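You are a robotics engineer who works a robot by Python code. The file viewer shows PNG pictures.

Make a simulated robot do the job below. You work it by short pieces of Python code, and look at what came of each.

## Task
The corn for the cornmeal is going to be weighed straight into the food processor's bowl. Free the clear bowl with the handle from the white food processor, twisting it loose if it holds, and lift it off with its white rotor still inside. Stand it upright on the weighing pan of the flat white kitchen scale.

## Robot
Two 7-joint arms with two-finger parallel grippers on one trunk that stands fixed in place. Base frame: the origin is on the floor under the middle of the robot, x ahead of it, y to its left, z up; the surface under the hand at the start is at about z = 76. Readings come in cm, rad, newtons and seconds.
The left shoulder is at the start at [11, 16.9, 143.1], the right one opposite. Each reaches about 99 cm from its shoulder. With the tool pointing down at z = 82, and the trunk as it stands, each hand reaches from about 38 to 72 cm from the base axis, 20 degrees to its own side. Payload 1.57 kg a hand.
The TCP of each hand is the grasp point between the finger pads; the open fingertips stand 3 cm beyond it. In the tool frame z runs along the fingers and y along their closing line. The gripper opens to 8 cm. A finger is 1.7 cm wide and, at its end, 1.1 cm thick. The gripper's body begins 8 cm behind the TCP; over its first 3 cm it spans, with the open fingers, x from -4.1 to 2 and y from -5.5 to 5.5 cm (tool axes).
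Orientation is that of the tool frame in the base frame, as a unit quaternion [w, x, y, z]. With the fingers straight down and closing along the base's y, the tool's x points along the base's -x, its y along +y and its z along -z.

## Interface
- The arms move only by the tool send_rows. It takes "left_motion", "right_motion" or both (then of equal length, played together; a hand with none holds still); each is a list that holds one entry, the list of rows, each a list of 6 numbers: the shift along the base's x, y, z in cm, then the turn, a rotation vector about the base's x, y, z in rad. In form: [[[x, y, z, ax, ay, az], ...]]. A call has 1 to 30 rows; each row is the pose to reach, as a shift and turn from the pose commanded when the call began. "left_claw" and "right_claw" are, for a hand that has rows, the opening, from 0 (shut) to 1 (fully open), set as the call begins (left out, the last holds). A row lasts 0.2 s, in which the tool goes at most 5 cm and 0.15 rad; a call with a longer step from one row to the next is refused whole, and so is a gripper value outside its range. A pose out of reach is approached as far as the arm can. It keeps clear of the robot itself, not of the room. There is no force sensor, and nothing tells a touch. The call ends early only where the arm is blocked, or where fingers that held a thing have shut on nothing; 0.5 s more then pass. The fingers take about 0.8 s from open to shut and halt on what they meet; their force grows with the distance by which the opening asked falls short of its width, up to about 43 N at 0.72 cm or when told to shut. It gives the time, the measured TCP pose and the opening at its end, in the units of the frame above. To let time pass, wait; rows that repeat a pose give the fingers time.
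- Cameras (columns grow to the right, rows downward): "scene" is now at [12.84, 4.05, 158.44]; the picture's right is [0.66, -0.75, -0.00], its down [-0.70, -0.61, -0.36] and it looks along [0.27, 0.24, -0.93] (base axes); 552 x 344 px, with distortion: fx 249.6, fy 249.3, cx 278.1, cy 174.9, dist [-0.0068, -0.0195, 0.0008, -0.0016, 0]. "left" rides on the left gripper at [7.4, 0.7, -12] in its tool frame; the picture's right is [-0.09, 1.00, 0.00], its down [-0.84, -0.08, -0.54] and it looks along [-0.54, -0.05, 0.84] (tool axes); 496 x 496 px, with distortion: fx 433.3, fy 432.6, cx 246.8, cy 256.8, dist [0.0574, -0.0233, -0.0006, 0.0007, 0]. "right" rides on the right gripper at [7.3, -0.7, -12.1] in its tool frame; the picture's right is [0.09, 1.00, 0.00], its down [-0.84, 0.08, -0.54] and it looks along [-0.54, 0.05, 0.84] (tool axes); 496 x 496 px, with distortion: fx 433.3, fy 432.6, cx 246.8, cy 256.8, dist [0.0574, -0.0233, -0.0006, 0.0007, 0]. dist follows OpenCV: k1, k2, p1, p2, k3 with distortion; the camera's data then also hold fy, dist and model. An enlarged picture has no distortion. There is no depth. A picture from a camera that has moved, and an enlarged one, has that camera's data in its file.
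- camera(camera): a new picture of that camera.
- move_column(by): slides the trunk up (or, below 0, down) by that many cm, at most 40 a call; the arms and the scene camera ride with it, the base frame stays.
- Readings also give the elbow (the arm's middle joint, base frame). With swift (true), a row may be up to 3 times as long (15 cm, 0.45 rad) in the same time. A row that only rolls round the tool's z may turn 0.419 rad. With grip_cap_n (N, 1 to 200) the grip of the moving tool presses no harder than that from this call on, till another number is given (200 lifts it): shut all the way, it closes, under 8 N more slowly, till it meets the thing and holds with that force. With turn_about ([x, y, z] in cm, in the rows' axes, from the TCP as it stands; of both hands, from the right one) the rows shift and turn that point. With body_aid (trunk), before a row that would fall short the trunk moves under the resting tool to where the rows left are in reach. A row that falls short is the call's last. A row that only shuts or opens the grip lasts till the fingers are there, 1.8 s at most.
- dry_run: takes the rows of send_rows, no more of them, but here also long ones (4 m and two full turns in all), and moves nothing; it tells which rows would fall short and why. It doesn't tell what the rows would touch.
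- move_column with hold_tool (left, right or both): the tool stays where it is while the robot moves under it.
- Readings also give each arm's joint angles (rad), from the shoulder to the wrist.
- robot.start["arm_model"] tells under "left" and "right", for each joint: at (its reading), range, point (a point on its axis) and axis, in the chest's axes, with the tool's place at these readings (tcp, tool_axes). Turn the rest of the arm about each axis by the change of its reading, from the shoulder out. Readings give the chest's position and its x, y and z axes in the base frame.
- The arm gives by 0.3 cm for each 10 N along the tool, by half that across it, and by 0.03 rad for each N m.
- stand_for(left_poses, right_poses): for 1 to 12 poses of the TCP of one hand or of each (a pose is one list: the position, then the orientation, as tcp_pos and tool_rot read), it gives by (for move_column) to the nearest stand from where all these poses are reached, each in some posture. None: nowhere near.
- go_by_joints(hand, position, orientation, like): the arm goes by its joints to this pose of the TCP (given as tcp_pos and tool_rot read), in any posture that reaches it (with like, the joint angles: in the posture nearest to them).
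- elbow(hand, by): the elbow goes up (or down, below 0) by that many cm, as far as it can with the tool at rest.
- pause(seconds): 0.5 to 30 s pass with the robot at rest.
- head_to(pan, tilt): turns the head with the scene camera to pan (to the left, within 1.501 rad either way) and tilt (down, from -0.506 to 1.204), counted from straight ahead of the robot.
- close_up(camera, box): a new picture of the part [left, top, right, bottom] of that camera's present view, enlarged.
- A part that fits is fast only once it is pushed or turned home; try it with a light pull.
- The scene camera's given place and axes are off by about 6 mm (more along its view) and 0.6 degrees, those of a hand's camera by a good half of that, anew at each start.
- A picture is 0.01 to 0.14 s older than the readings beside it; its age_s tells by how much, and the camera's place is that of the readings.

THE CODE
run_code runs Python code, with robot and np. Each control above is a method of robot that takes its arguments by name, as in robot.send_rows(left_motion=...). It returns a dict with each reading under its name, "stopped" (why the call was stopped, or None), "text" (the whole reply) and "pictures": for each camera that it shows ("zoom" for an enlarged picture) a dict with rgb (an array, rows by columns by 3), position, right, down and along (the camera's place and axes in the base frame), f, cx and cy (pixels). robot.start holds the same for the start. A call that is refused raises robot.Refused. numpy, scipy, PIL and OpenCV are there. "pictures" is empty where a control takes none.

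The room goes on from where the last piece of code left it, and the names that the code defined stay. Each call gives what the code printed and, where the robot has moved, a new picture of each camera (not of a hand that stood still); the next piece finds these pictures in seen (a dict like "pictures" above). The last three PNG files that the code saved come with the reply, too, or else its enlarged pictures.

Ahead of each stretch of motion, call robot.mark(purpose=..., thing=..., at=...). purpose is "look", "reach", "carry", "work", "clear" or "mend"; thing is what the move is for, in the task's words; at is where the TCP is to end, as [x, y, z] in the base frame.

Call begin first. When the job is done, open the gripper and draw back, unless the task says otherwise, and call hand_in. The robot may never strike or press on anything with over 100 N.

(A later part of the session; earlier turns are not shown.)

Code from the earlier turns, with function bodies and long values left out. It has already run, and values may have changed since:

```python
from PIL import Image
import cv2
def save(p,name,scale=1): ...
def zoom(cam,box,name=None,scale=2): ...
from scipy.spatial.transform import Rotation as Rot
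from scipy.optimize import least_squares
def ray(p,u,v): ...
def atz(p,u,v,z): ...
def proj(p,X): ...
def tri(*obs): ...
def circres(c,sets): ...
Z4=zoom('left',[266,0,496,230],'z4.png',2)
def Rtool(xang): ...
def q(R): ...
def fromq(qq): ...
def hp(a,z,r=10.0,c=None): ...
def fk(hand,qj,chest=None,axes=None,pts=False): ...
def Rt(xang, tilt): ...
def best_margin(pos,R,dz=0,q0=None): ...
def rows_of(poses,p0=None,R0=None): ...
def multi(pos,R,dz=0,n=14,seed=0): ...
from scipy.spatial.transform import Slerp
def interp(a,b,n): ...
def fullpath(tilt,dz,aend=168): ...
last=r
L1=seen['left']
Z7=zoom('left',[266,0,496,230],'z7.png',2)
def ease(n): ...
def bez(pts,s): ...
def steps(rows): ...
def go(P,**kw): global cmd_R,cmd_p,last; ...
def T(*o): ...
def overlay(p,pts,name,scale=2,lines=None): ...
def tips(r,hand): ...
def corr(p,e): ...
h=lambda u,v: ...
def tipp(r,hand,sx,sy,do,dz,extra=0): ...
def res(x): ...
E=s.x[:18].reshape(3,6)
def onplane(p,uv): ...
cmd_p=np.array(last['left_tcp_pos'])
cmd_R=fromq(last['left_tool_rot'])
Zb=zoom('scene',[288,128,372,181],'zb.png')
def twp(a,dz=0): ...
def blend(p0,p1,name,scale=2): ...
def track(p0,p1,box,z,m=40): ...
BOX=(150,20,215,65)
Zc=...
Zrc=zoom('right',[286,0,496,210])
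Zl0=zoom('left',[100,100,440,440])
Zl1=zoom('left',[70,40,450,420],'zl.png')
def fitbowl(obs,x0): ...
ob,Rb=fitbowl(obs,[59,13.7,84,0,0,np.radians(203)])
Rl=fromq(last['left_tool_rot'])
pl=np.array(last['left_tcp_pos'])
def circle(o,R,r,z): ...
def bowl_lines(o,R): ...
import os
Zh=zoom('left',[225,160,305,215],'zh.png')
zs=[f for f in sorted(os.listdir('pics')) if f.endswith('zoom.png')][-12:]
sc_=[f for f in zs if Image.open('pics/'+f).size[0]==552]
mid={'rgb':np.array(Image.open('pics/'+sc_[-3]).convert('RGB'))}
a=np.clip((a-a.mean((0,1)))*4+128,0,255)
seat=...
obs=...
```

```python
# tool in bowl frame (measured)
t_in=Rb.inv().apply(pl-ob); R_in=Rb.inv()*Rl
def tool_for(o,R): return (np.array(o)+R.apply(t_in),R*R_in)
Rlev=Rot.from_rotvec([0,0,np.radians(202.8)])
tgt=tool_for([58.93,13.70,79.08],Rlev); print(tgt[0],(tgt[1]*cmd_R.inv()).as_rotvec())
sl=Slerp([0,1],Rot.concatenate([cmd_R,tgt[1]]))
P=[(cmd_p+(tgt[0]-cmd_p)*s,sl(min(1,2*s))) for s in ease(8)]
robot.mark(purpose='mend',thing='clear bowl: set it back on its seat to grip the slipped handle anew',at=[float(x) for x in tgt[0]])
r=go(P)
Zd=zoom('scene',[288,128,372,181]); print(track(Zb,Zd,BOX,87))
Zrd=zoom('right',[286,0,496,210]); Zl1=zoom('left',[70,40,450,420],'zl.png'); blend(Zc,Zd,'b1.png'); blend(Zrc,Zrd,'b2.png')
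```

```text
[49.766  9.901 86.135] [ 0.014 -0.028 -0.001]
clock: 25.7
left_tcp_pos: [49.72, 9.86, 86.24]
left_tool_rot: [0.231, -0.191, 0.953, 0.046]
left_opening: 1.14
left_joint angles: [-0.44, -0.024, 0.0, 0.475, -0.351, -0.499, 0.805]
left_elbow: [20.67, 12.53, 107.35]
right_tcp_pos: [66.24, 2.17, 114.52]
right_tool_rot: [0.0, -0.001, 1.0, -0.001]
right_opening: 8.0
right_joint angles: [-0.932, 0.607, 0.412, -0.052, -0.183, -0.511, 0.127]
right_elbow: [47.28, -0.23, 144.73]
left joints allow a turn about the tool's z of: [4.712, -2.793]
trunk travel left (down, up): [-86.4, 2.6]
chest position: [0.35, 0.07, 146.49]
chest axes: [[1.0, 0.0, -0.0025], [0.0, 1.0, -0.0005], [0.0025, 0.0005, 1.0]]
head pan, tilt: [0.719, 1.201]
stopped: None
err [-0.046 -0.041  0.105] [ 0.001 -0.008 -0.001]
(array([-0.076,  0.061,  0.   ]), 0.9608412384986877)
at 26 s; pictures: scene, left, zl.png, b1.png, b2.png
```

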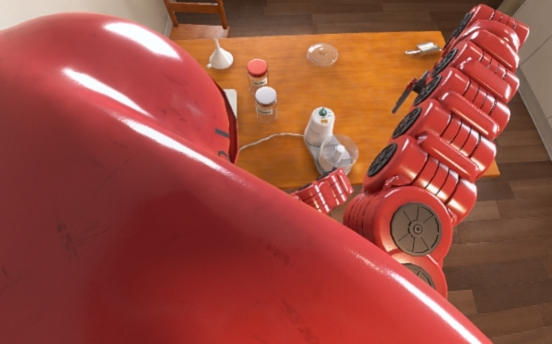

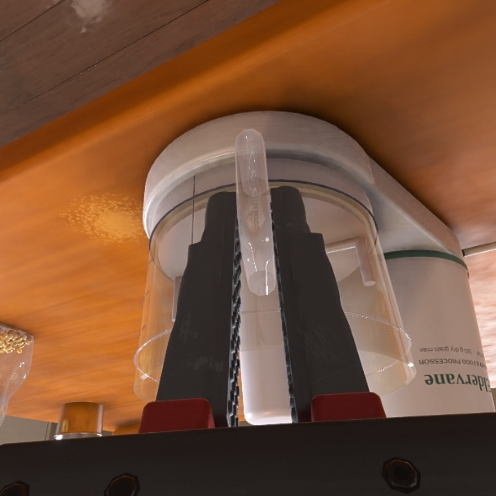

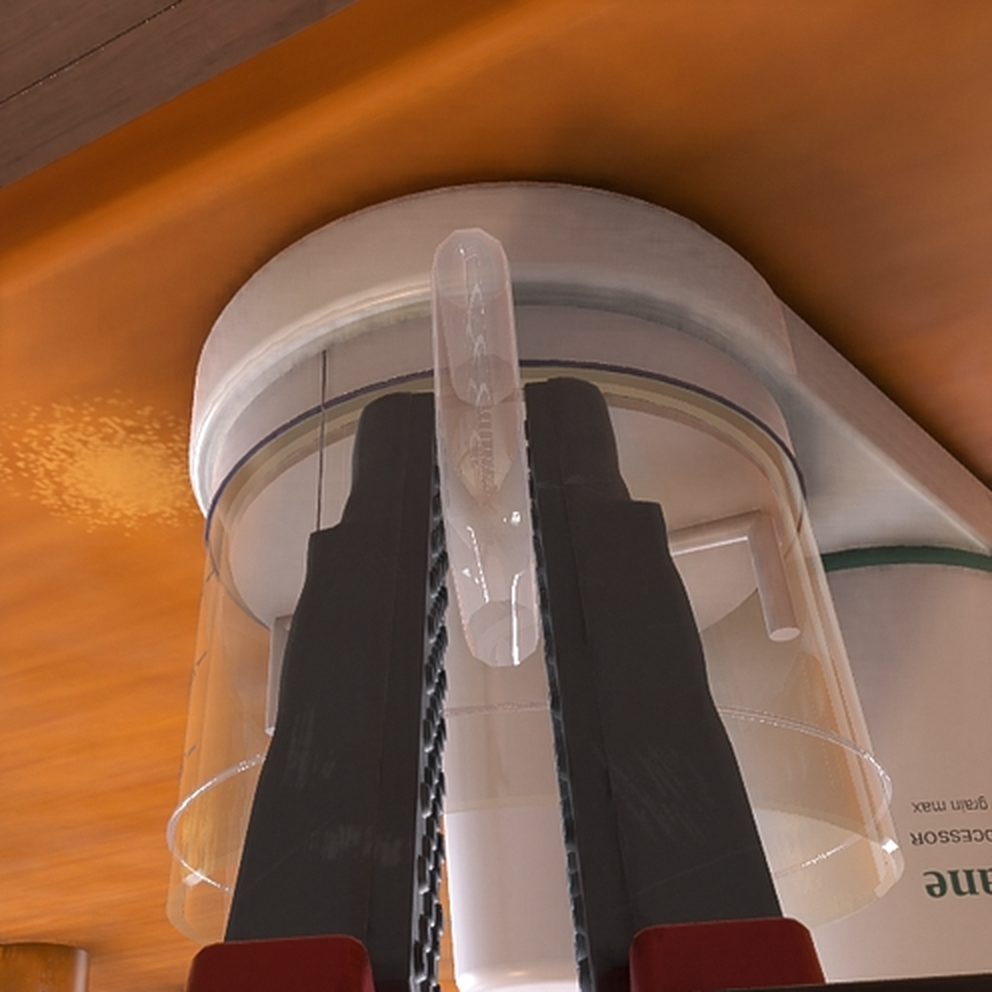

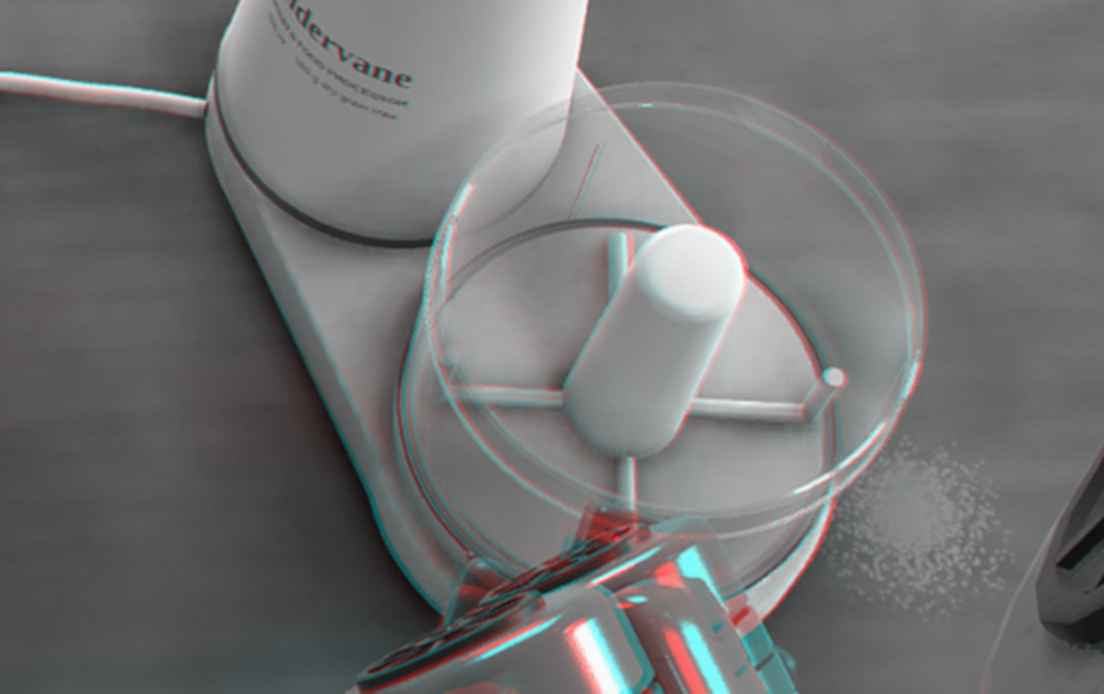

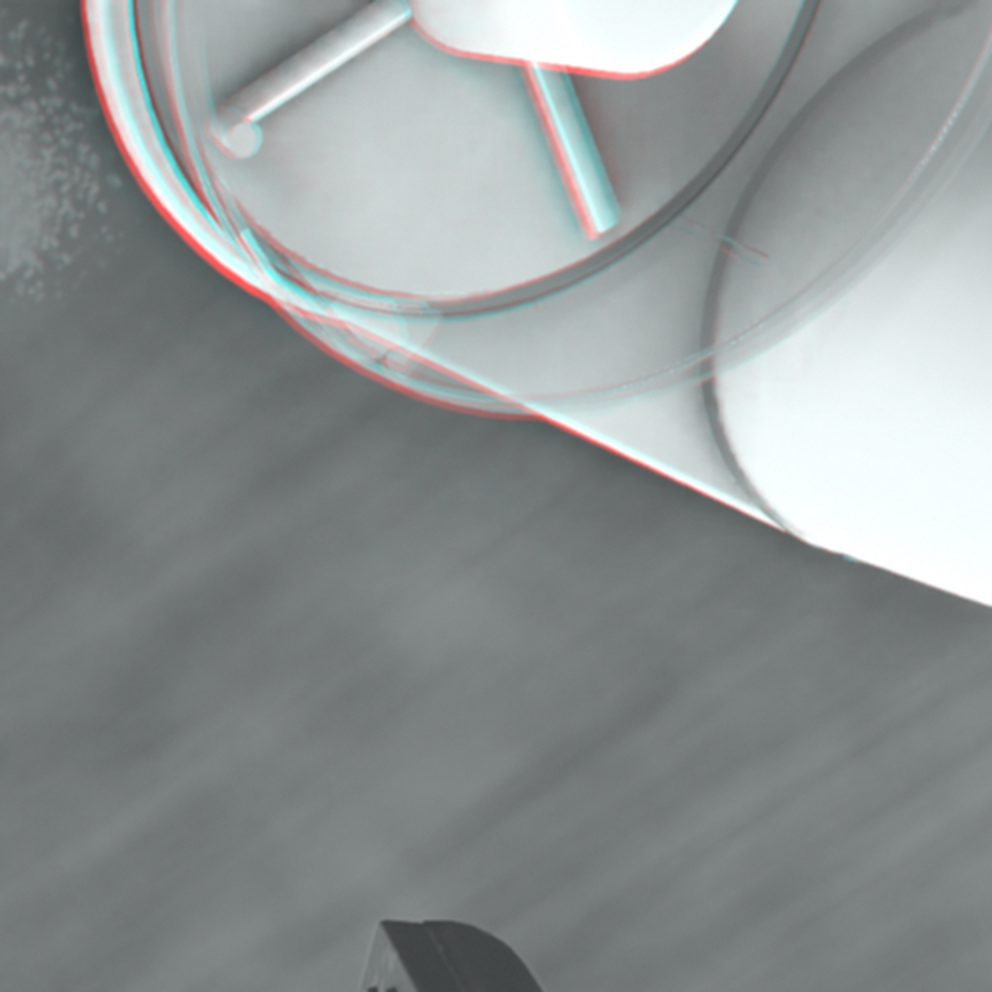

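```python
p2=np.array([cmd_p[0]-0.02,cmd_p[1]-0.02,83.2]); R2=twp(63)[1]
sl=Slerp([0,1],Rot.concatenate([cmd_R,R2]))
robot.mark(purpose='mend',thing='handle of the clear bowl: grip it anew',at=[float(x) for x in p2])
r=go([(cmd_p,cmd_R)]*2+[(cmd_p+(p2-cmd_p)*s,sl(s)) for s in ease(5)],left_claw=0.33)
Zi=zoom('left',[100,100,440,440],'zi.png')
r=go([(p2,R2)],left_claw=0.0)
Zl2=zoom('left',[100,100,440,440]); blend(Zl0,Zl2,'b3.png'); Zs2=zoom('scene',[288,128,372,181]); rdg2=last
print(track(Zb,Zs2,BOX,87))
```

```text
clock: 28.2
left_tcp_pos: [49.68, 9.87, 83.28]
left_tool_rot: [0.214, -0.19, 0.957, 0.043]
left_opening: 2.63
left_joint angles: [-0.407, -0.012, -0.005, 0.436, -0.328, -0.466, 0.803]
left_elbow: [21.03, 12.43, 106.77]
right_tcp_pos: [66.26, 2.16, 114.51]
right_tool_rot: [0.0, -0.001, 1.0, -0.001]
right_opening: 8.0
right_joint angles: [-0.93, 0.607, 0.412, -0.052, -0.183, -0.511, 0.127]
right_elbow: [47.28, -0.23, 144.73]
left joints allow a turn about the tool's z of: [4.712, -2.967]
trunk travel left (down, up): [-86.4, 2.6]
chest position: [0.36, 0.07, 146.49]
chest axes: [[1.0, 0.0, -0.0026], [0.0, 1.0, -0.0005], [0.0026, 0.0005, 1.0]]
head pan, tilt: [0.719, 1.201]
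stopped: None
err [-0.066 -0.011  0.08 ] [ 0.002 -0.003 -0.005]
clock: 28.9
left_tcp_pos: [49.69, 9.87, 83.27]
left_tool_rot: [0.214, -0.191, 0.957, 0.044]
left_opening: 1.13
left_joint angles: [-0.407, -0.01, -0.005, 0.436, -0.33, -0.468, 0.803]
left_elbow: [21.38, 12.2, 106.96]
right_tcp_pos: [66.26, 2.18, 114.51]
right_tool_rot: [0.0, -0.001, 1.0, -0.001]
right_opening: 8.0
right_joint angles: [-0.93, 0.607, 0.412, -0.052, -0.183, -0.511, 0.127]
right_elbow: [47.28, -0.23, 144.73]
left joints allow a turn about the tool's z of: [4.712, -2.967]
trunk travel left (down, up): [-86.4, 2.6]
chest position: [0.36, 0.08, 146.49]
chest axes: [[1.0, 0.0, -0.0025], [0.0, 1.0, -0.0006], [0.0025, 0.0006, 1.0]]
head pan, tilt: [0.719, 1.201]
stopped: None
err [-0.056 -0.011  0.07 ] [ 0.004 -0.003 -0.003]
(array([-0.019,  0.112, -0.   ]), 0.945789635181427)
at 29 s; pictures: scene, left, zi.png, b3.png
```

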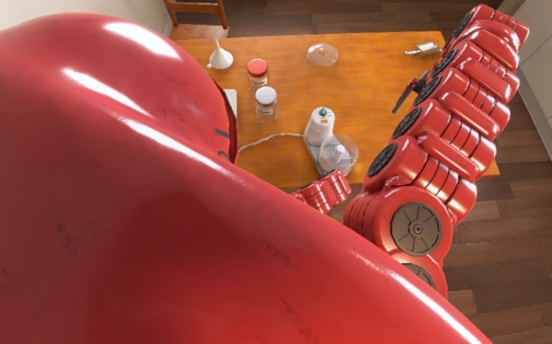

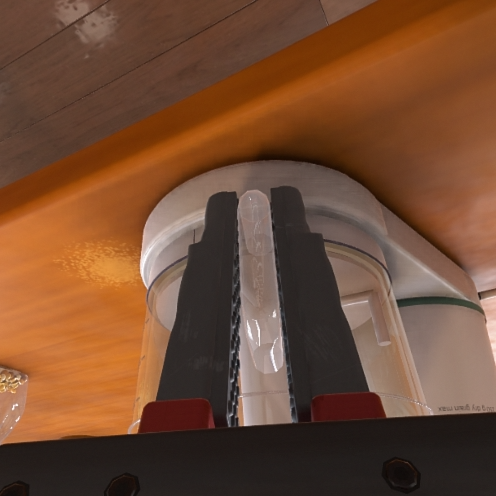

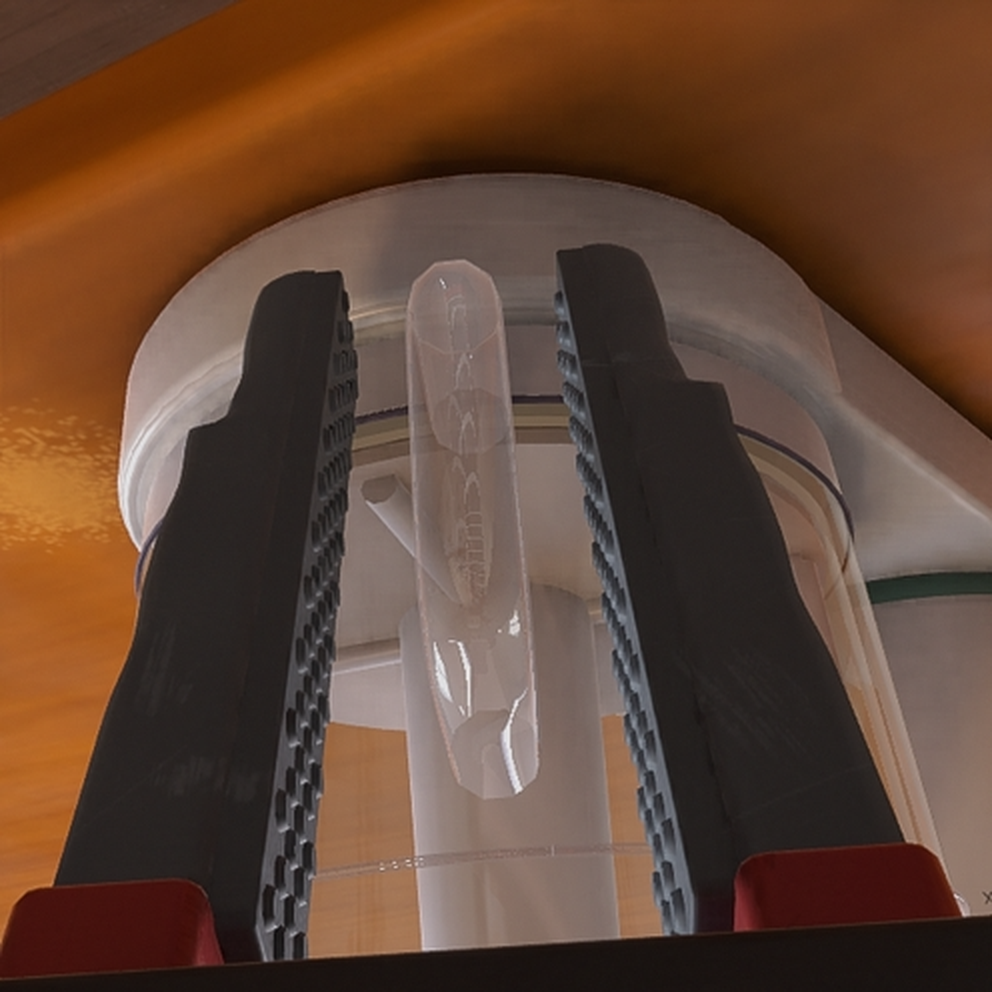

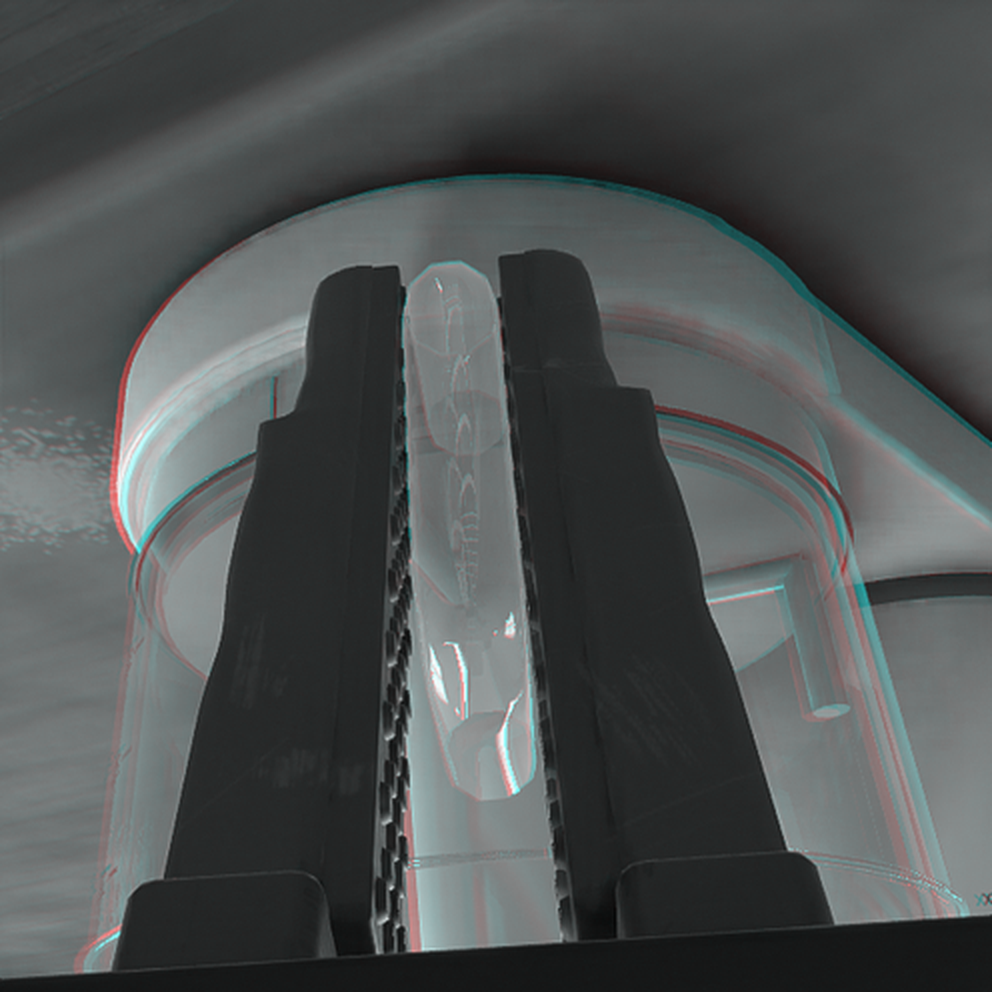

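```python
R2c=R2*Rot.from_rotvec([0,-0.008,0])   # offsets the wrist's sag under the load
up=lambda z:(p2+[0,0,z],R2c)
print(robot.dry_run(left_motion=[rows_of([up(z) for z in (1,3,6,9,11.7)],cmd_p,cmd_R)])['text'])
def slip(p0,p1,box=(200,125,255,185),m=40):
    l,t,r_,b=box
    g=lambda p:cv2.GaussianBlur(p['rgb'].astype(np.float32).mean(2),(0,0),1)
    f=lambda a:np.hypot(cv2.Sobel(a,cv2.CV_32F,1,0),cv2.Sobel(a,cv2.CV_32F,0,1))**.5
    a,bb=f(g(p0)),f(g(p1))
    M=cv2.matchTemplate(bb[t-m:b+m,l-m:r_+m],a[t:b,l:r_],cv2.TM_CCOEFF_NORMED); _,sc,_,(x,y)=cv2.minMaxLoc(M); return x-m,y-m,sc
PIN=(360,270,430,370)
robot.mark(purpose='carry',thing='clear bowl with its rotor: lift it off',at=[float(x) for x in up(11.7)[0]])
r=go([up(z) for z in (.2,.6,1.0,1.3)])
Zd=zoom('scene',[288,128,372,181]); d,sc=track(Zs2,Zd,BOX,87); Zl3=zoom('left',[100,100,440,440]); sp=slip(Zl2,Zl3,PIN); print(d,sc,sp)
if np.linalg.norm(d)<0.15 and sc>0.6 and not r['stopped'] and abs(sp[1])<6 and r['left_opening']<1.17:
    r=go([up(1.3+10.4*s) for s in ease(12)])
    Zd=zoom('scene',[288,128,372,181]); print(track(Zs2,Zd,BOX,87)); Zl3=zoom('left',[100,100,440,440]); print(slip(Zl2,Zl3,PIN))
save(Zd,'zd.png',2); blend(Zl2,Zl3,'b3.png'); Zl1=zoom('left',[110,0,410,300],'zl.png')
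```

```text
every row is in reach
clock: 30.3
left_tcp_pos: [49.79, 9.83, 84.42]
left_tool_rot: [0.215, -0.191, 0.957, 0.041]
left_opening: 1.13
left_joint angles: [-0.408, -0.016, -0.005, 0.452, -0.323, -0.482, 0.789]
left_elbow: [20.99, 12.53, 107.03]
right_tcp_pos: [66.32, 2.21, 114.45]
right_tool_rot: [-0.001, -0.001, 1.0, -0.001]
right_opening: 8.0
right_joint angles: [-0.93, 0.607, 0.412, -0.052, -0.183, -0.511, 0.127]
right_elbow: [47.28, -0.23, 144.73]
left joints allow a turn about the tool's z of: [4.712, -2.793]
trunk travel left (down, up): [-86.4, 2.6]
chest position: [0.47, 0.1, 146.5]
chest axes: [[1.0, 0.0, -0.0031], [0.0, 1.0, -0.0006], [0.0031, 0.0006, 1.0]]
head pan, tilt: [0.719, 1.201]
stopped: None
err [ 0.044 -0.051 -0.08 ] [-0.005  0.001 -0.004]
[ 0.03 -0.01 -0.  ] 0.9600318670272827 (0, 0, 0.9020752906799316)
clock: 33.1
left_tcp_pos: [49.73, 9.82, 94.77]
left_tool_rot: [0.218, -0.191, 0.956, 0.043]
left_opening: 1.13
left_joint angles: [-0.45, -0.019, 0.033, 0.567, -0.284, -0.632, 0.724]
left_elbow: [22.43, 12.37, 110.57]
right_tcp_pos: [66.29, 2.22, 114.46]
right_tool_rot: [0.0, -0.001, 1.0, -0.001]
right_opening: 8.0
right_joint angles: [-0.932, 0.607, 0.412, -0.052, -0.183, -0.511, 0.127]
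right_elbow: [47.28, -0.23, 144.73]
left joints allow a turn about the tool's z of: [4.538, -2.967]
trunk travel left (down, up): [-86.4, 2.6]
chest position: [0.43, 0.09, 146.51]
chest axes: [[1.0, 0.0, -0.0028], [0.0, 1.0, -0.0006], [0.0028, 0.0006, 1.0]]
head pan, tilt: [0.719, 1.201]
stopped: None
err [-0.016 -0.061 -0.13 ] [ 0.001 -0.004 -0.003]
(array([ 0.025, -0.001, -0.   ]), 0.9684576392173767)
(0, 0, 0.6772988438606262)
at 33 s; pictures: scene, left, zd.png, b3.png, zl.png
```

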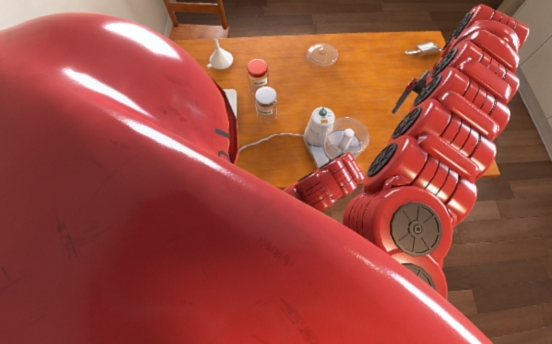

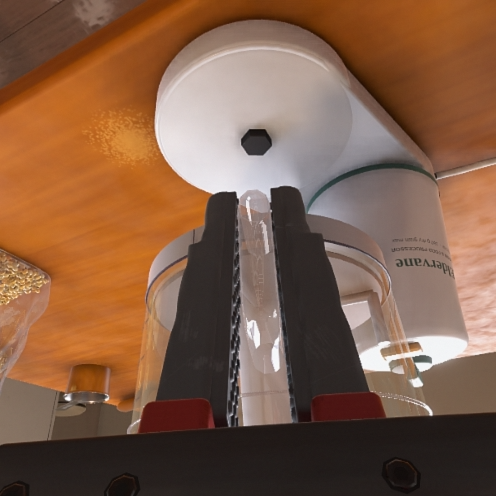

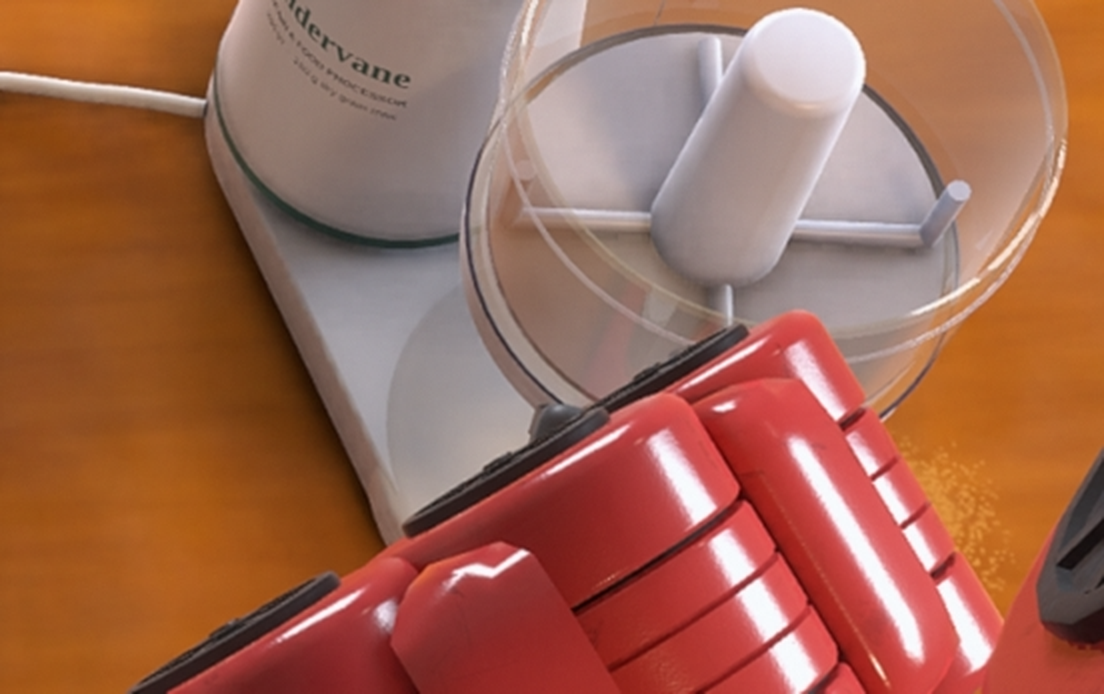

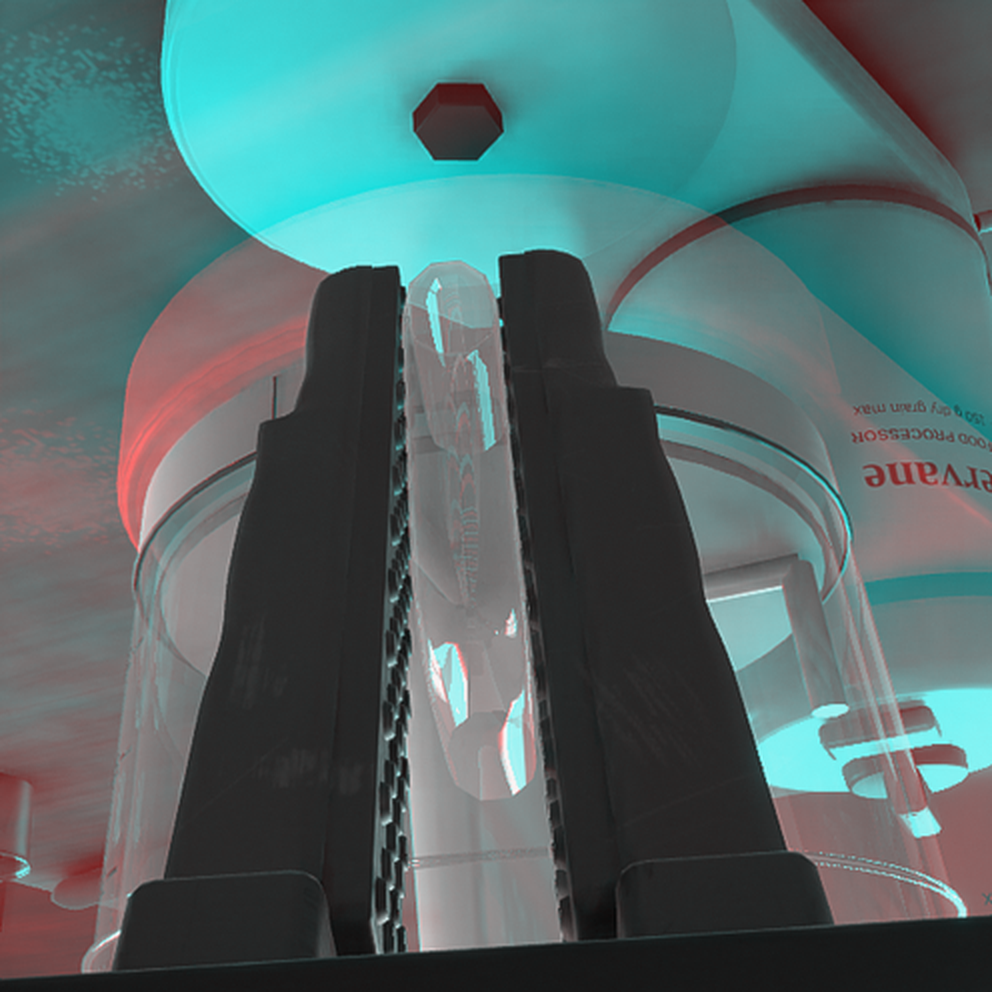

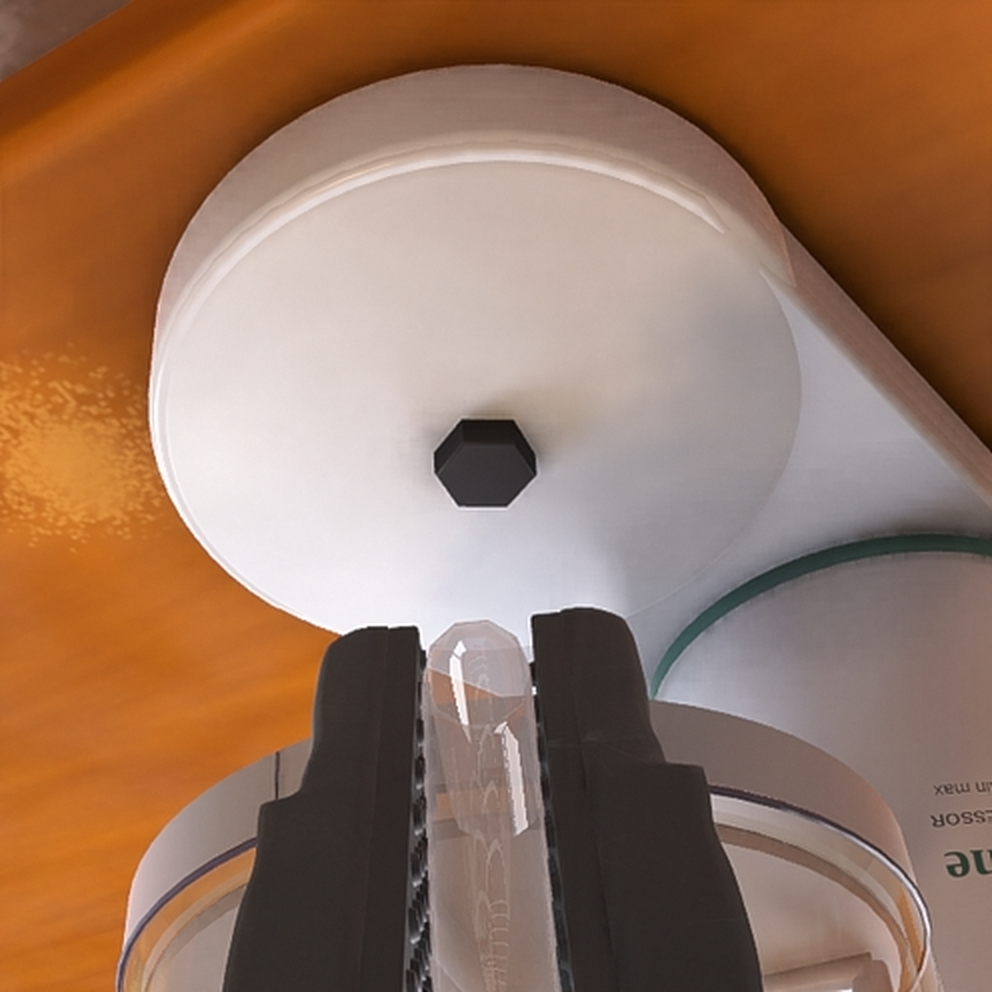

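```python
Z7c=corr(Z7,E[1]); zs_=78.0
e1,e2,e3,e4,logo=[atz(Z7c,*h(u,v),zs_)[:2] for u,v in [(90,68),(660,620),(790,612),(990,428),(910,400)]]
ux=(e2-e1)/np.linalg.norm(e2-e1); uy=np.array([-ux[1],ux[0]]); print('scale dir',np.degrees(np.arctan2(ux[1],ux[0])))
BR=e1+ux*((e3-e1)@ux); print('back right',BR,'logo end',(logo-BR)@ux,(logo-BR)@uy)
btn=atz(corr(Z4,E[1]),*h(320,47),zs_)[:2]; print('button edge',(btn-BR)@ux,(btn-BR)@uy)
SC=BR-9.0*ux+8.8*uy; print('guess',SC)
ob_g=np.array([58.90,13.75,79.0]); Rb_g=Rot.from_rotvec([0,0,np.radians(202.8)])
t_in=Rb_g.inv().apply(p2-ob_g); R_in=Rb_g.inv()*R2c; print(t_in)
Rz=lambda a:Rot.from_rotvec([0,0,np.radians(a)])
AZ=225.5
o0=ob_g+[0,0,11.7]; o1=np.r_[SC-1.5*ux,87.0]
ctrlp=[o0,[43,14,89.5],[41,30,86],[41.5,58,88],o1]
ss=np.linspace(0,1,400); pts_=np.array([bez(ctrlp,s) for s in ss]); L_=np.r_[0,np.cumsum(np.linalg.norm(np.diff(pts_,axis=0),axis=1))]
print('len',L_[-1],'tower dist',np.hypot(*(pts_[:,:2]-[62.9,25.7]).T)[::20].round(1),'jar',np.hypot(*(pts_[:,:2]-[58.8,50.2]).T).min(),'jar2',np.hypot(*(pts_[:,:2]-atz(corr(L1,E[1]),388,292,89)[:2]).T).min())
P=[tool_for(bez(ctrlp,np.interp(s*L_[-1],L_,ss)),Rz(202.8+(AZ-202.8)*s)) for s in ease(26)]
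rows=rows_of(P,cmd_p,cmd_R); print(steps(rows))
print(robot.dry_run(left_motion=[rows_of(P+[tool_for(np.r_[SC,z],Rz(AZ)) for z in (83,78)],cmd_p,cmd_R)])['text'])
```

```text
scale dir 45.229216853733405
back right [58.849 69.266] logo end -1.837423909886662 6.508946206202139
button edge -18.484879705190917 2.347835144632665
guess [46.263 69.075]
[9.938 0.019 4.2  ]
len 63.03816638282304 tower dist [12.6 13.6 14.5 15.3 16.  16.5 17.1 17.9 18.8 20.1 21.7 23.7 26.  28.6
 31.3 34.1 36.9 39.5 42.  44.2] jar 16.234269716854367 jar2 22.388265864703516
(np.float64(3.4377248499093604), np.float64(0.02281201735805359))
left hand would fall short: row 9, 10, 11, 12, 13, 14, 15, 16, 17 (row 9: joint 3, 4 at its end (1 is at the shoulder); short by 3.0 cm and 0.017 rad; another posture of the arm reaches the last pose; with body_aid the robot looks for a place from which the rows are in reach)
at 33 s; pictures: scene
```

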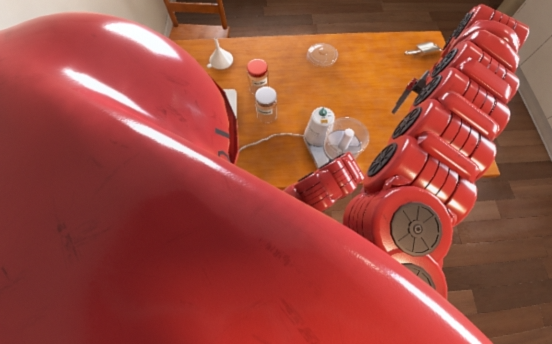

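```python
def carry(xm,zm,AZ,k,n=26):
    ctrlp=[o0,[xm+3,14,zm+2],[xm-2,24,zm-2],[xm,42,zm-1],[42.5,58,87],o1]
    pts_=np.array([bez(ctrlp,s) for s in ss]); L_=np.r_[0,np.cumsum(np.linalg.norm(np.diff(pts_,axis=0),axis=1))]
    info=(np.hypot(*(pts_[:,:2]-[62.9,25.7]).T)[20:180:20].round(1),np.hypot(*(pts_[:,:2]-[58.8,50.2]).T).min().round(1),pts_[:,2].min().round(1))
    return [tool_for(bez(ctrlp,np.interp(s*L_[-1],L_,ss)),Rz(202.8+(AZ-202.8)*(1-(1-s)**k))) for s in ease(n)],info
for xm,zm,AZ_,k in [(44,84,225.5,3),(44,83,225.5,4),(44,82,225.5,4),(44,84,235,3),(44,83,235,3),(44,84,242,3)]:
    P,info=carry(xm,zm,AZ_,k)
    print(xm,zm,AZ_,k,info,robot.dry_run(left_motion=[rows_of(P+[tool_for(np.r_[SC,z],Rz(AZ_)) for z in (83,78)],cmd_p,cmd_R)])['text'][:150])
```

```text
44 84 225.5 3 (array([13.5, 14.3, 14.9, 15.4, 15.9, 16.4, 17. , 17.9]), np.float64(15.3), np.float64(84.1)) every row is in reach
44 83 225.5 4 (array([13.5, 14.3, 14.9, 15.4, 15.9, 16.4, 17. , 17.9]), np.float64(15.3), np.float64(83.4)) every row is in reach
44 82 225.5 4 (array([13.5, 14.3, 14.9, 15.4, 15.9, 16.4, 17. , 17.9]), np.float64(15.3), np.float64(82.5)) every row is in reach
44 84 235 3 (array([13.5, 14.3, 14.9, 15.4, 15.9, 16.4, 17. , 17.9]), np.float64(15.3), np.float64(84.1)) every row is in reach
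44 83 235 3 (array([13.5, 14.3, 14.9, 15.4, 15.9, 16.4, 17. , 17.9]), np.float64(15.3), np.float64(83.4)) every row is in reach
44 84 242 3 (array([13.5, 14.3, 14.9, 15.4, 15.9, 16.4, 17. , 17.9]), np.float64(15.3), np.float64(84.1)) every row is in reach
at 33 s; pictures: scene
```

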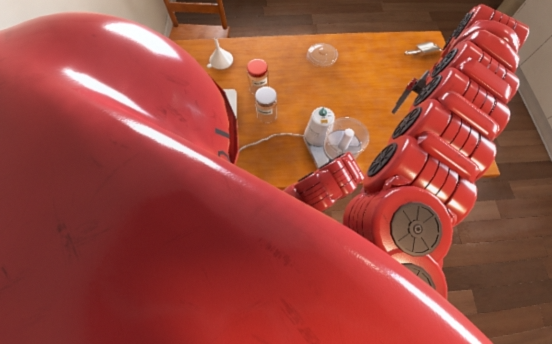

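```python
P,info=carry(44,84,AZ,3)
Zp=zoom('scene',[190,70,390,200])
lines=[]
for p,R in P[6::3]+[P[-1]]:
    Rb_=R*R_in.inv(); o=p-Rb_.apply(t_in); lines.append(circle(o,Rb_,7,0))
lines.append([p+R.apply([0,0,3]) for p,R in P])
lines.append([np.r_[BR+a*ux+b*uy,78] for a,b in [(0,0),(0,17.6),(-21.6,17.6),(-21.6,0),(0,0)]])
overlay(corr(Zp,E[0]),[],'zp.png',lines=lines)
```

```text
at 33 s; pictures: zp.png
```

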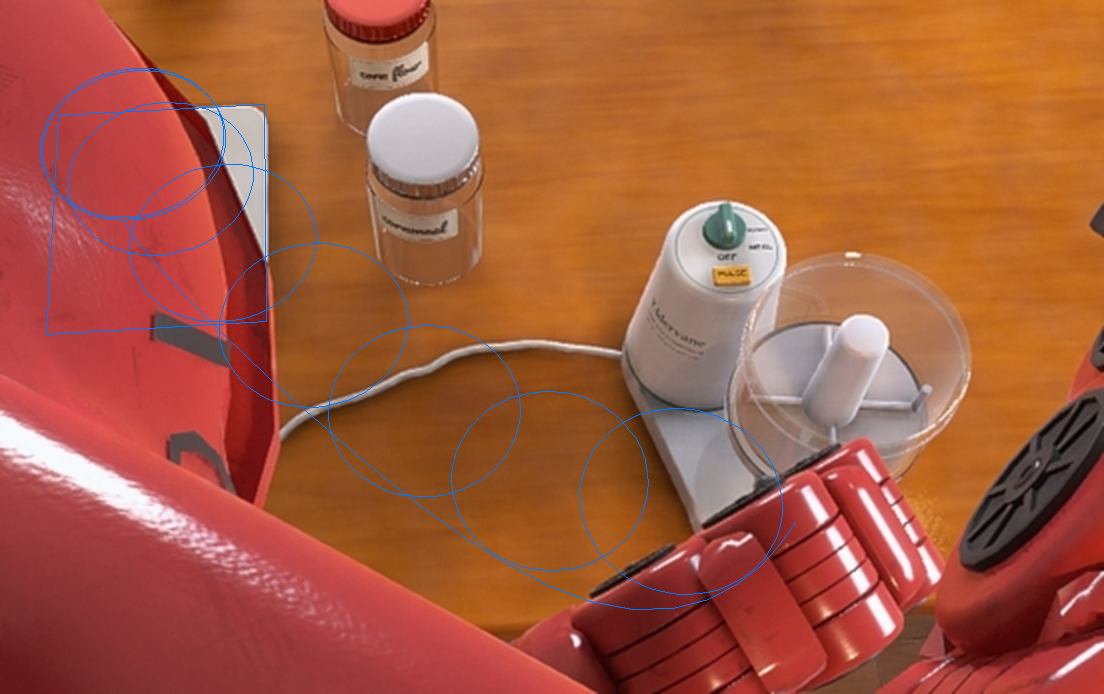

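```python
robot.mark(purpose='carry',thing='clear bowl with its rotor, to the weighing pan of the scale',at=[float(x) for x in tool_for(np.r_[SC,78],Rz(AZ))[0]])
r=go(P)
Zl4=zoom('left',[100,100,440,440]); print(slip(Zl2,Zl4,PIN)); blend(Zl2,Zl4,'b3.png')
Zl5=zoom('left',[40,0,460,420],'zl.png')
```

```text
clock: 38.6
left_tcp_pos: [38.29, 60.97, 91.16]
left_tool_rot: [0.204, -0.376, 0.9, 0.086]
left_opening: 1.13
left_joint angles: [0.841, 0.098, 0.234, 0.382, 0.496, -0.459, -0.07]
left_elbow: [17.68, 38.37, 112.55]
right_tcp_pos: [66.32, 2.13, 114.47]
right_tool_rot: [0.0, -0.001, 1.0, -0.001]
right_opening: 8.0
right_joint angles: [-0.93, 0.607, 0.412, -0.052, -0.183, -0.511, 0.126]
right_elbow: [47.26, -0.28, 144.78]
left joints allow a turn about the tool's z of: [2.967, -3.665]
trunk travel left (down, up): [-86.4, 2.6]
chest position: [0.31, 0.26, 146.58]
chest axes: [[1.0, 0.0, -0.0027], [0.0, 1.0, -0.0018], [0.0027, 0.0018, 1.0]]
head pan, tilt: [0.719, 1.201]
stopped: None
err [ 0.035  0.062 -0.04 ] [ 0.002 -0.    -0.002]
(-1, -1, 0.6916569471359253)
at 39 s; pictures: scene, left, b3.png, zl.png
```

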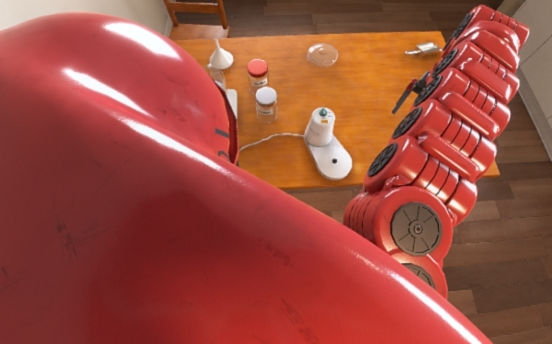

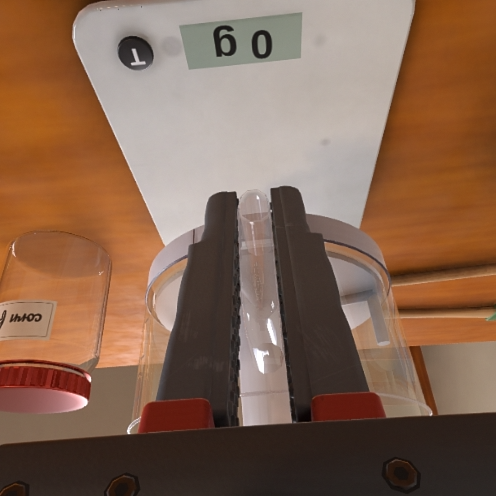

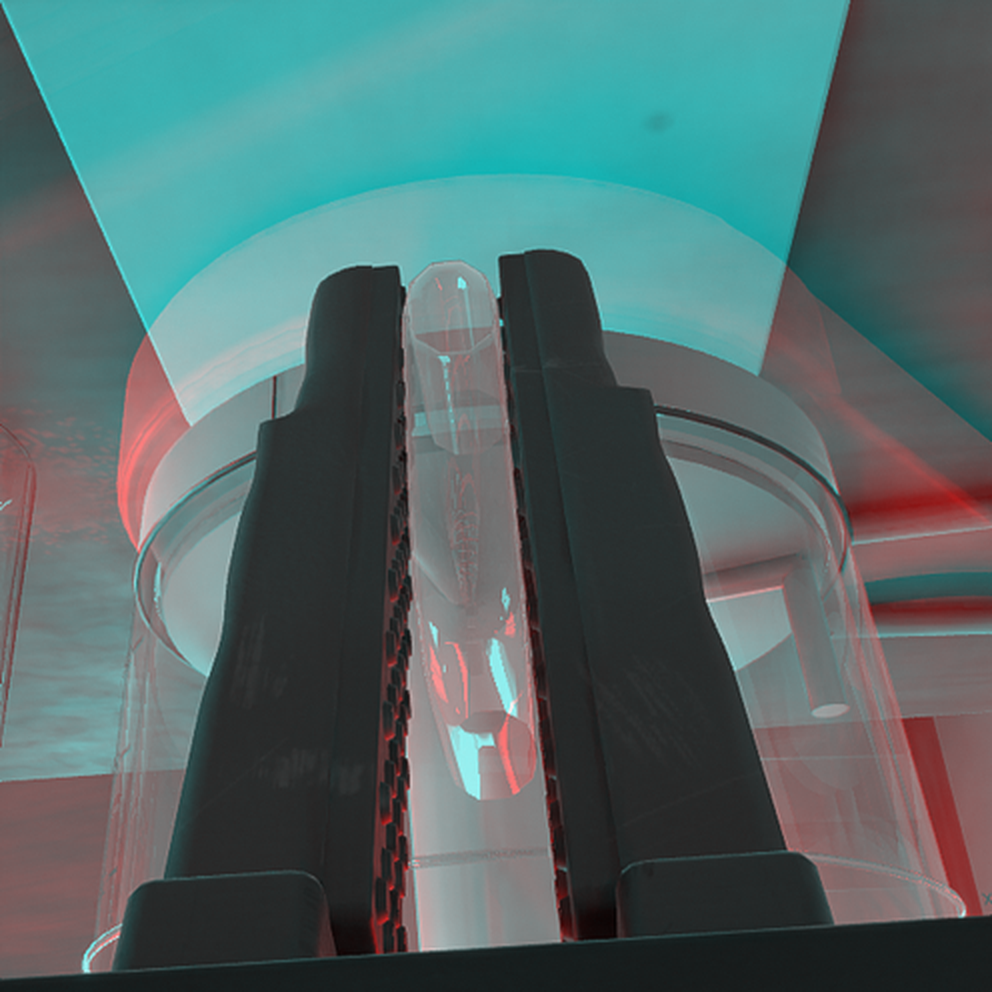

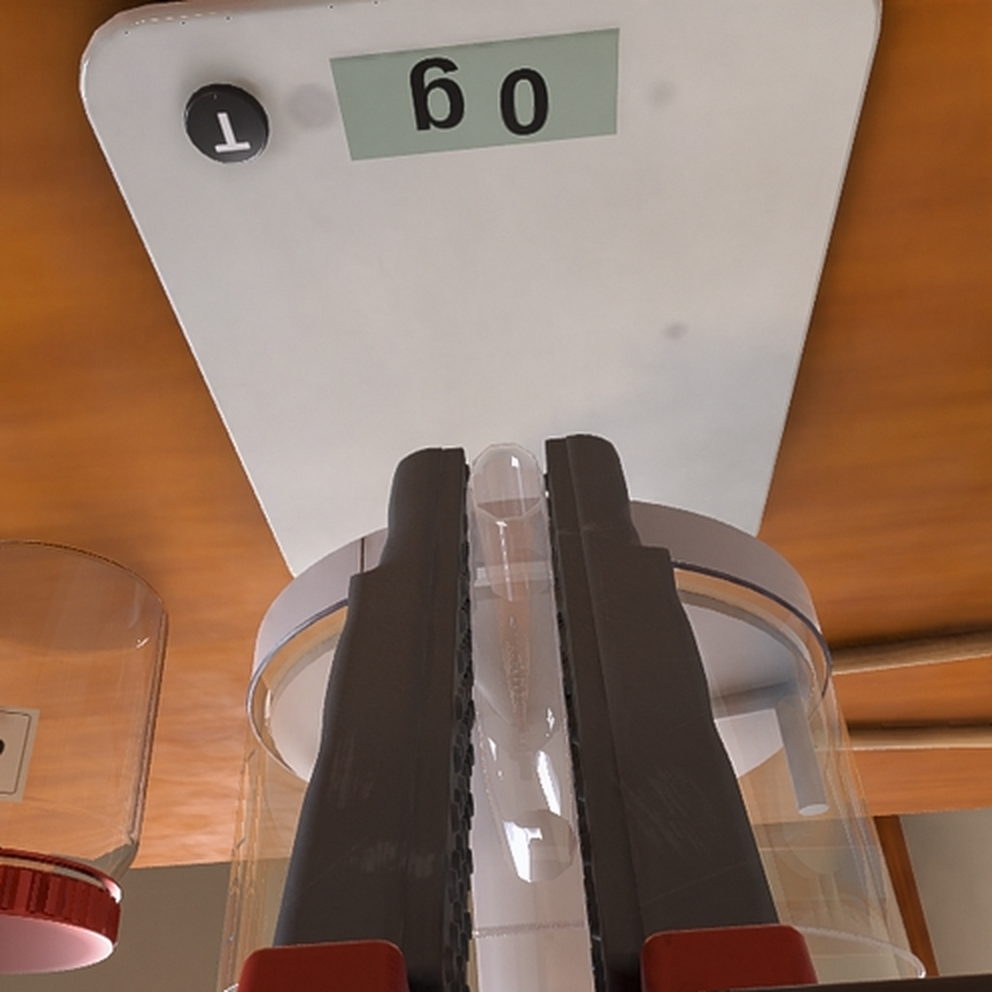

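```python
Z5c=corr(Zl5,E[1])
def loc(X): return np.round([(X[:2]-BR)@ux,(X[:2]-BR)@uy],2)
for z in (77.7,78,78.3):
    print(z,'right edge',[loc(atz(Z5c,*h(*uv),z)) for uv in [(88,118),(293,577)]],'left edge',[loc(atz(Z5c,*h(*uv),z)) for uv in [(880,40),(761,540)]],'disp',[loc(atz(Z5c,*h(*uv),z)) for uv in [(330,59),(619,28),(352,160),(616,134)]],'btn',loc(atz(Z5c,*h(227,127),z+.2)),'front',loc(atz(Z5c,*h(250,14),z)))
print('T foot/bar',tri((corr(Z4,E[1]),*h(327,18)),(Z5c,*h(249,147))))
print('T foot/bar alt',tri((corr(Z4,E[1]),*h(327,18)),(Z5c,*h(214,150))))
Zq=zoom('scene',[200,55,280,135],'zq.png')
```

```text
77.7 right edge [array([-19.5 ,   0.17]), array([-1.31,  0.12])] left edge [array([-19.38,  17.02]), array([-1.24, 17.05])] disp [array([-20.22,   5.61]), array([-20.22,  11.58]), array([-17.86,   5.6 ]), array([-17.83,  11.56])] btn [-19.09   3.11] front [-21.29   4.23]
78 right edge [array([-19.68,   0.3 ]), array([-1.75,  0.25])] left edge [array([-19.56,  16.91]), array([-1.68, 16.93])] disp [array([-20.39,   5.66]), array([-20.39,  11.54]), array([-18.06,   5.65]), array([-18.04,  11.53])] btn [-19.28   3.2 ] front [-21.45   4.3 ]
78.3 right edge [array([-19.86,   0.42]), array([-2.19,  0.38])] left edge [array([-19.75,  16.79]), array([-2.12, 16.82])] disp [array([-20.56,   5.71]), array([-20.56,  11.51]), array([-18.27,   5.7 ]), array([-18.25,  11.49])] btn [-19.47   3.28] front [-21.6    4.37]
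T foot/bar (array([43.824, 58.375, 77.169]), [np.float64(0.334234804902109), np.float64(0.33423480490210977)])
T foot/bar alt (array([43.814, 57.911, 77.985]), [np.float64(0.01970552255959459), np.float64(0.019705522559594867)])
at 39 s; pictures: zq.png
```

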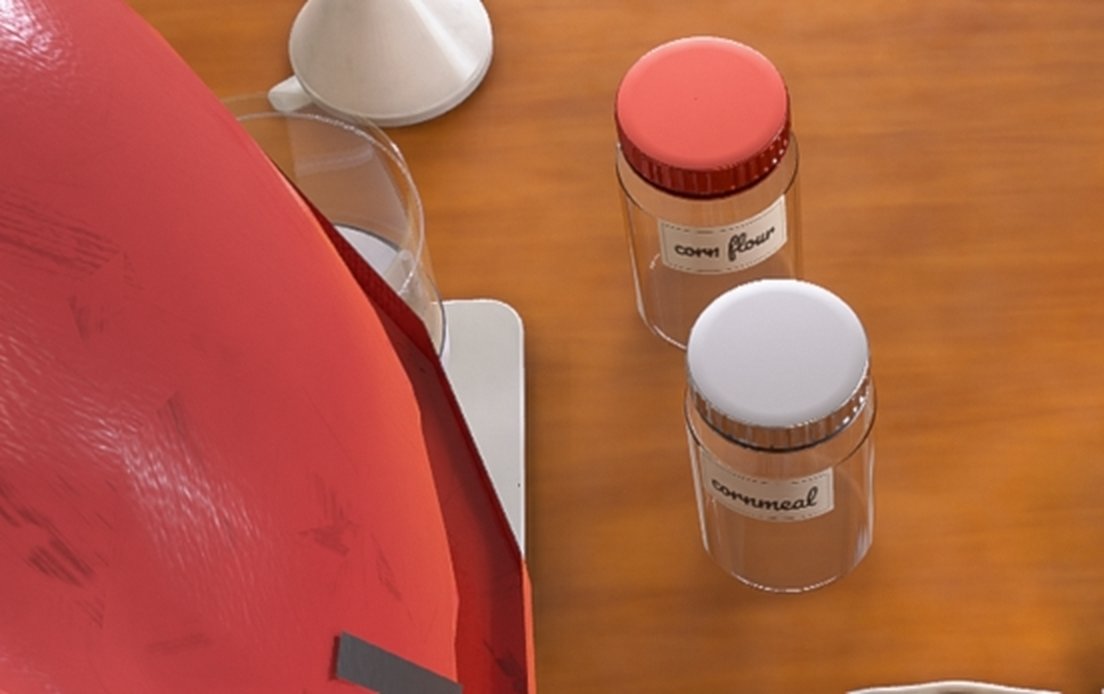

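```python
SC=BR-8.65*ux+8.58*uy; o2=np.r_[SC,77.68]; print(o2)
t=np.linspace(0,1,12)[1:]; sv=1-(1-t)**3*(1+3*t)
P=[tool_for(bez([o1,np.r_[SC,84],o2],s),Rz(AZ)) for s in sv]
robot.mark(purpose='carry',thing='clear bowl with its rotor, onto the weighing pan of the scale',at=[float(x) for x in P[-1][0]])
r=go(P)
Zl6=zoom('left',[100,100,440,440],'zl.png'); print(slip(Zl2,Zl6,PIN))
```

```text
[46.666 69.168 77.68 ]
clock: 41.0
left_tcp_pos: [39.67, 62.01, 81.87]
left_tool_rot: [0.204, -0.377, 0.9, 0.087]
left_opening: 1.13
left_joint angles: [0.738, 0.148, 0.195, 0.222, 0.463, -0.312, -0.236]
left_elbow: [21.24, 38.75, 110.93]
right_tcp_pos: [66.32, 2.12, 114.48]
right_tool_rot: [0.0, -0.001, 1.0, -0.001]
right_opening: 8.0
right_joint angles: [-0.93, 0.607, 0.414, -0.052, -0.183, -0.511, 0.126]
right_elbow: [47.26, -0.28, 144.78]
left joints allow a turn about the tool's z of: [2.618, -3.316]
trunk travel left (down, up): [-86.4, 2.6]
chest position: [0.31, 0.25, 146.58]
chest axes: [[1.0, 0.0, -0.0027], [0.0, 1.0, -0.0017], [0.0027, 0.0017, 1.0]]
head pan, tilt: [0.719, 1.201]
stopped: None
err [-0.044 -0.056 -0.01 ] [0.004 0.    0.001]
(-1, -1, 0.7043886780738831)
at 41 s; pictures: scene, left, zl.png
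```

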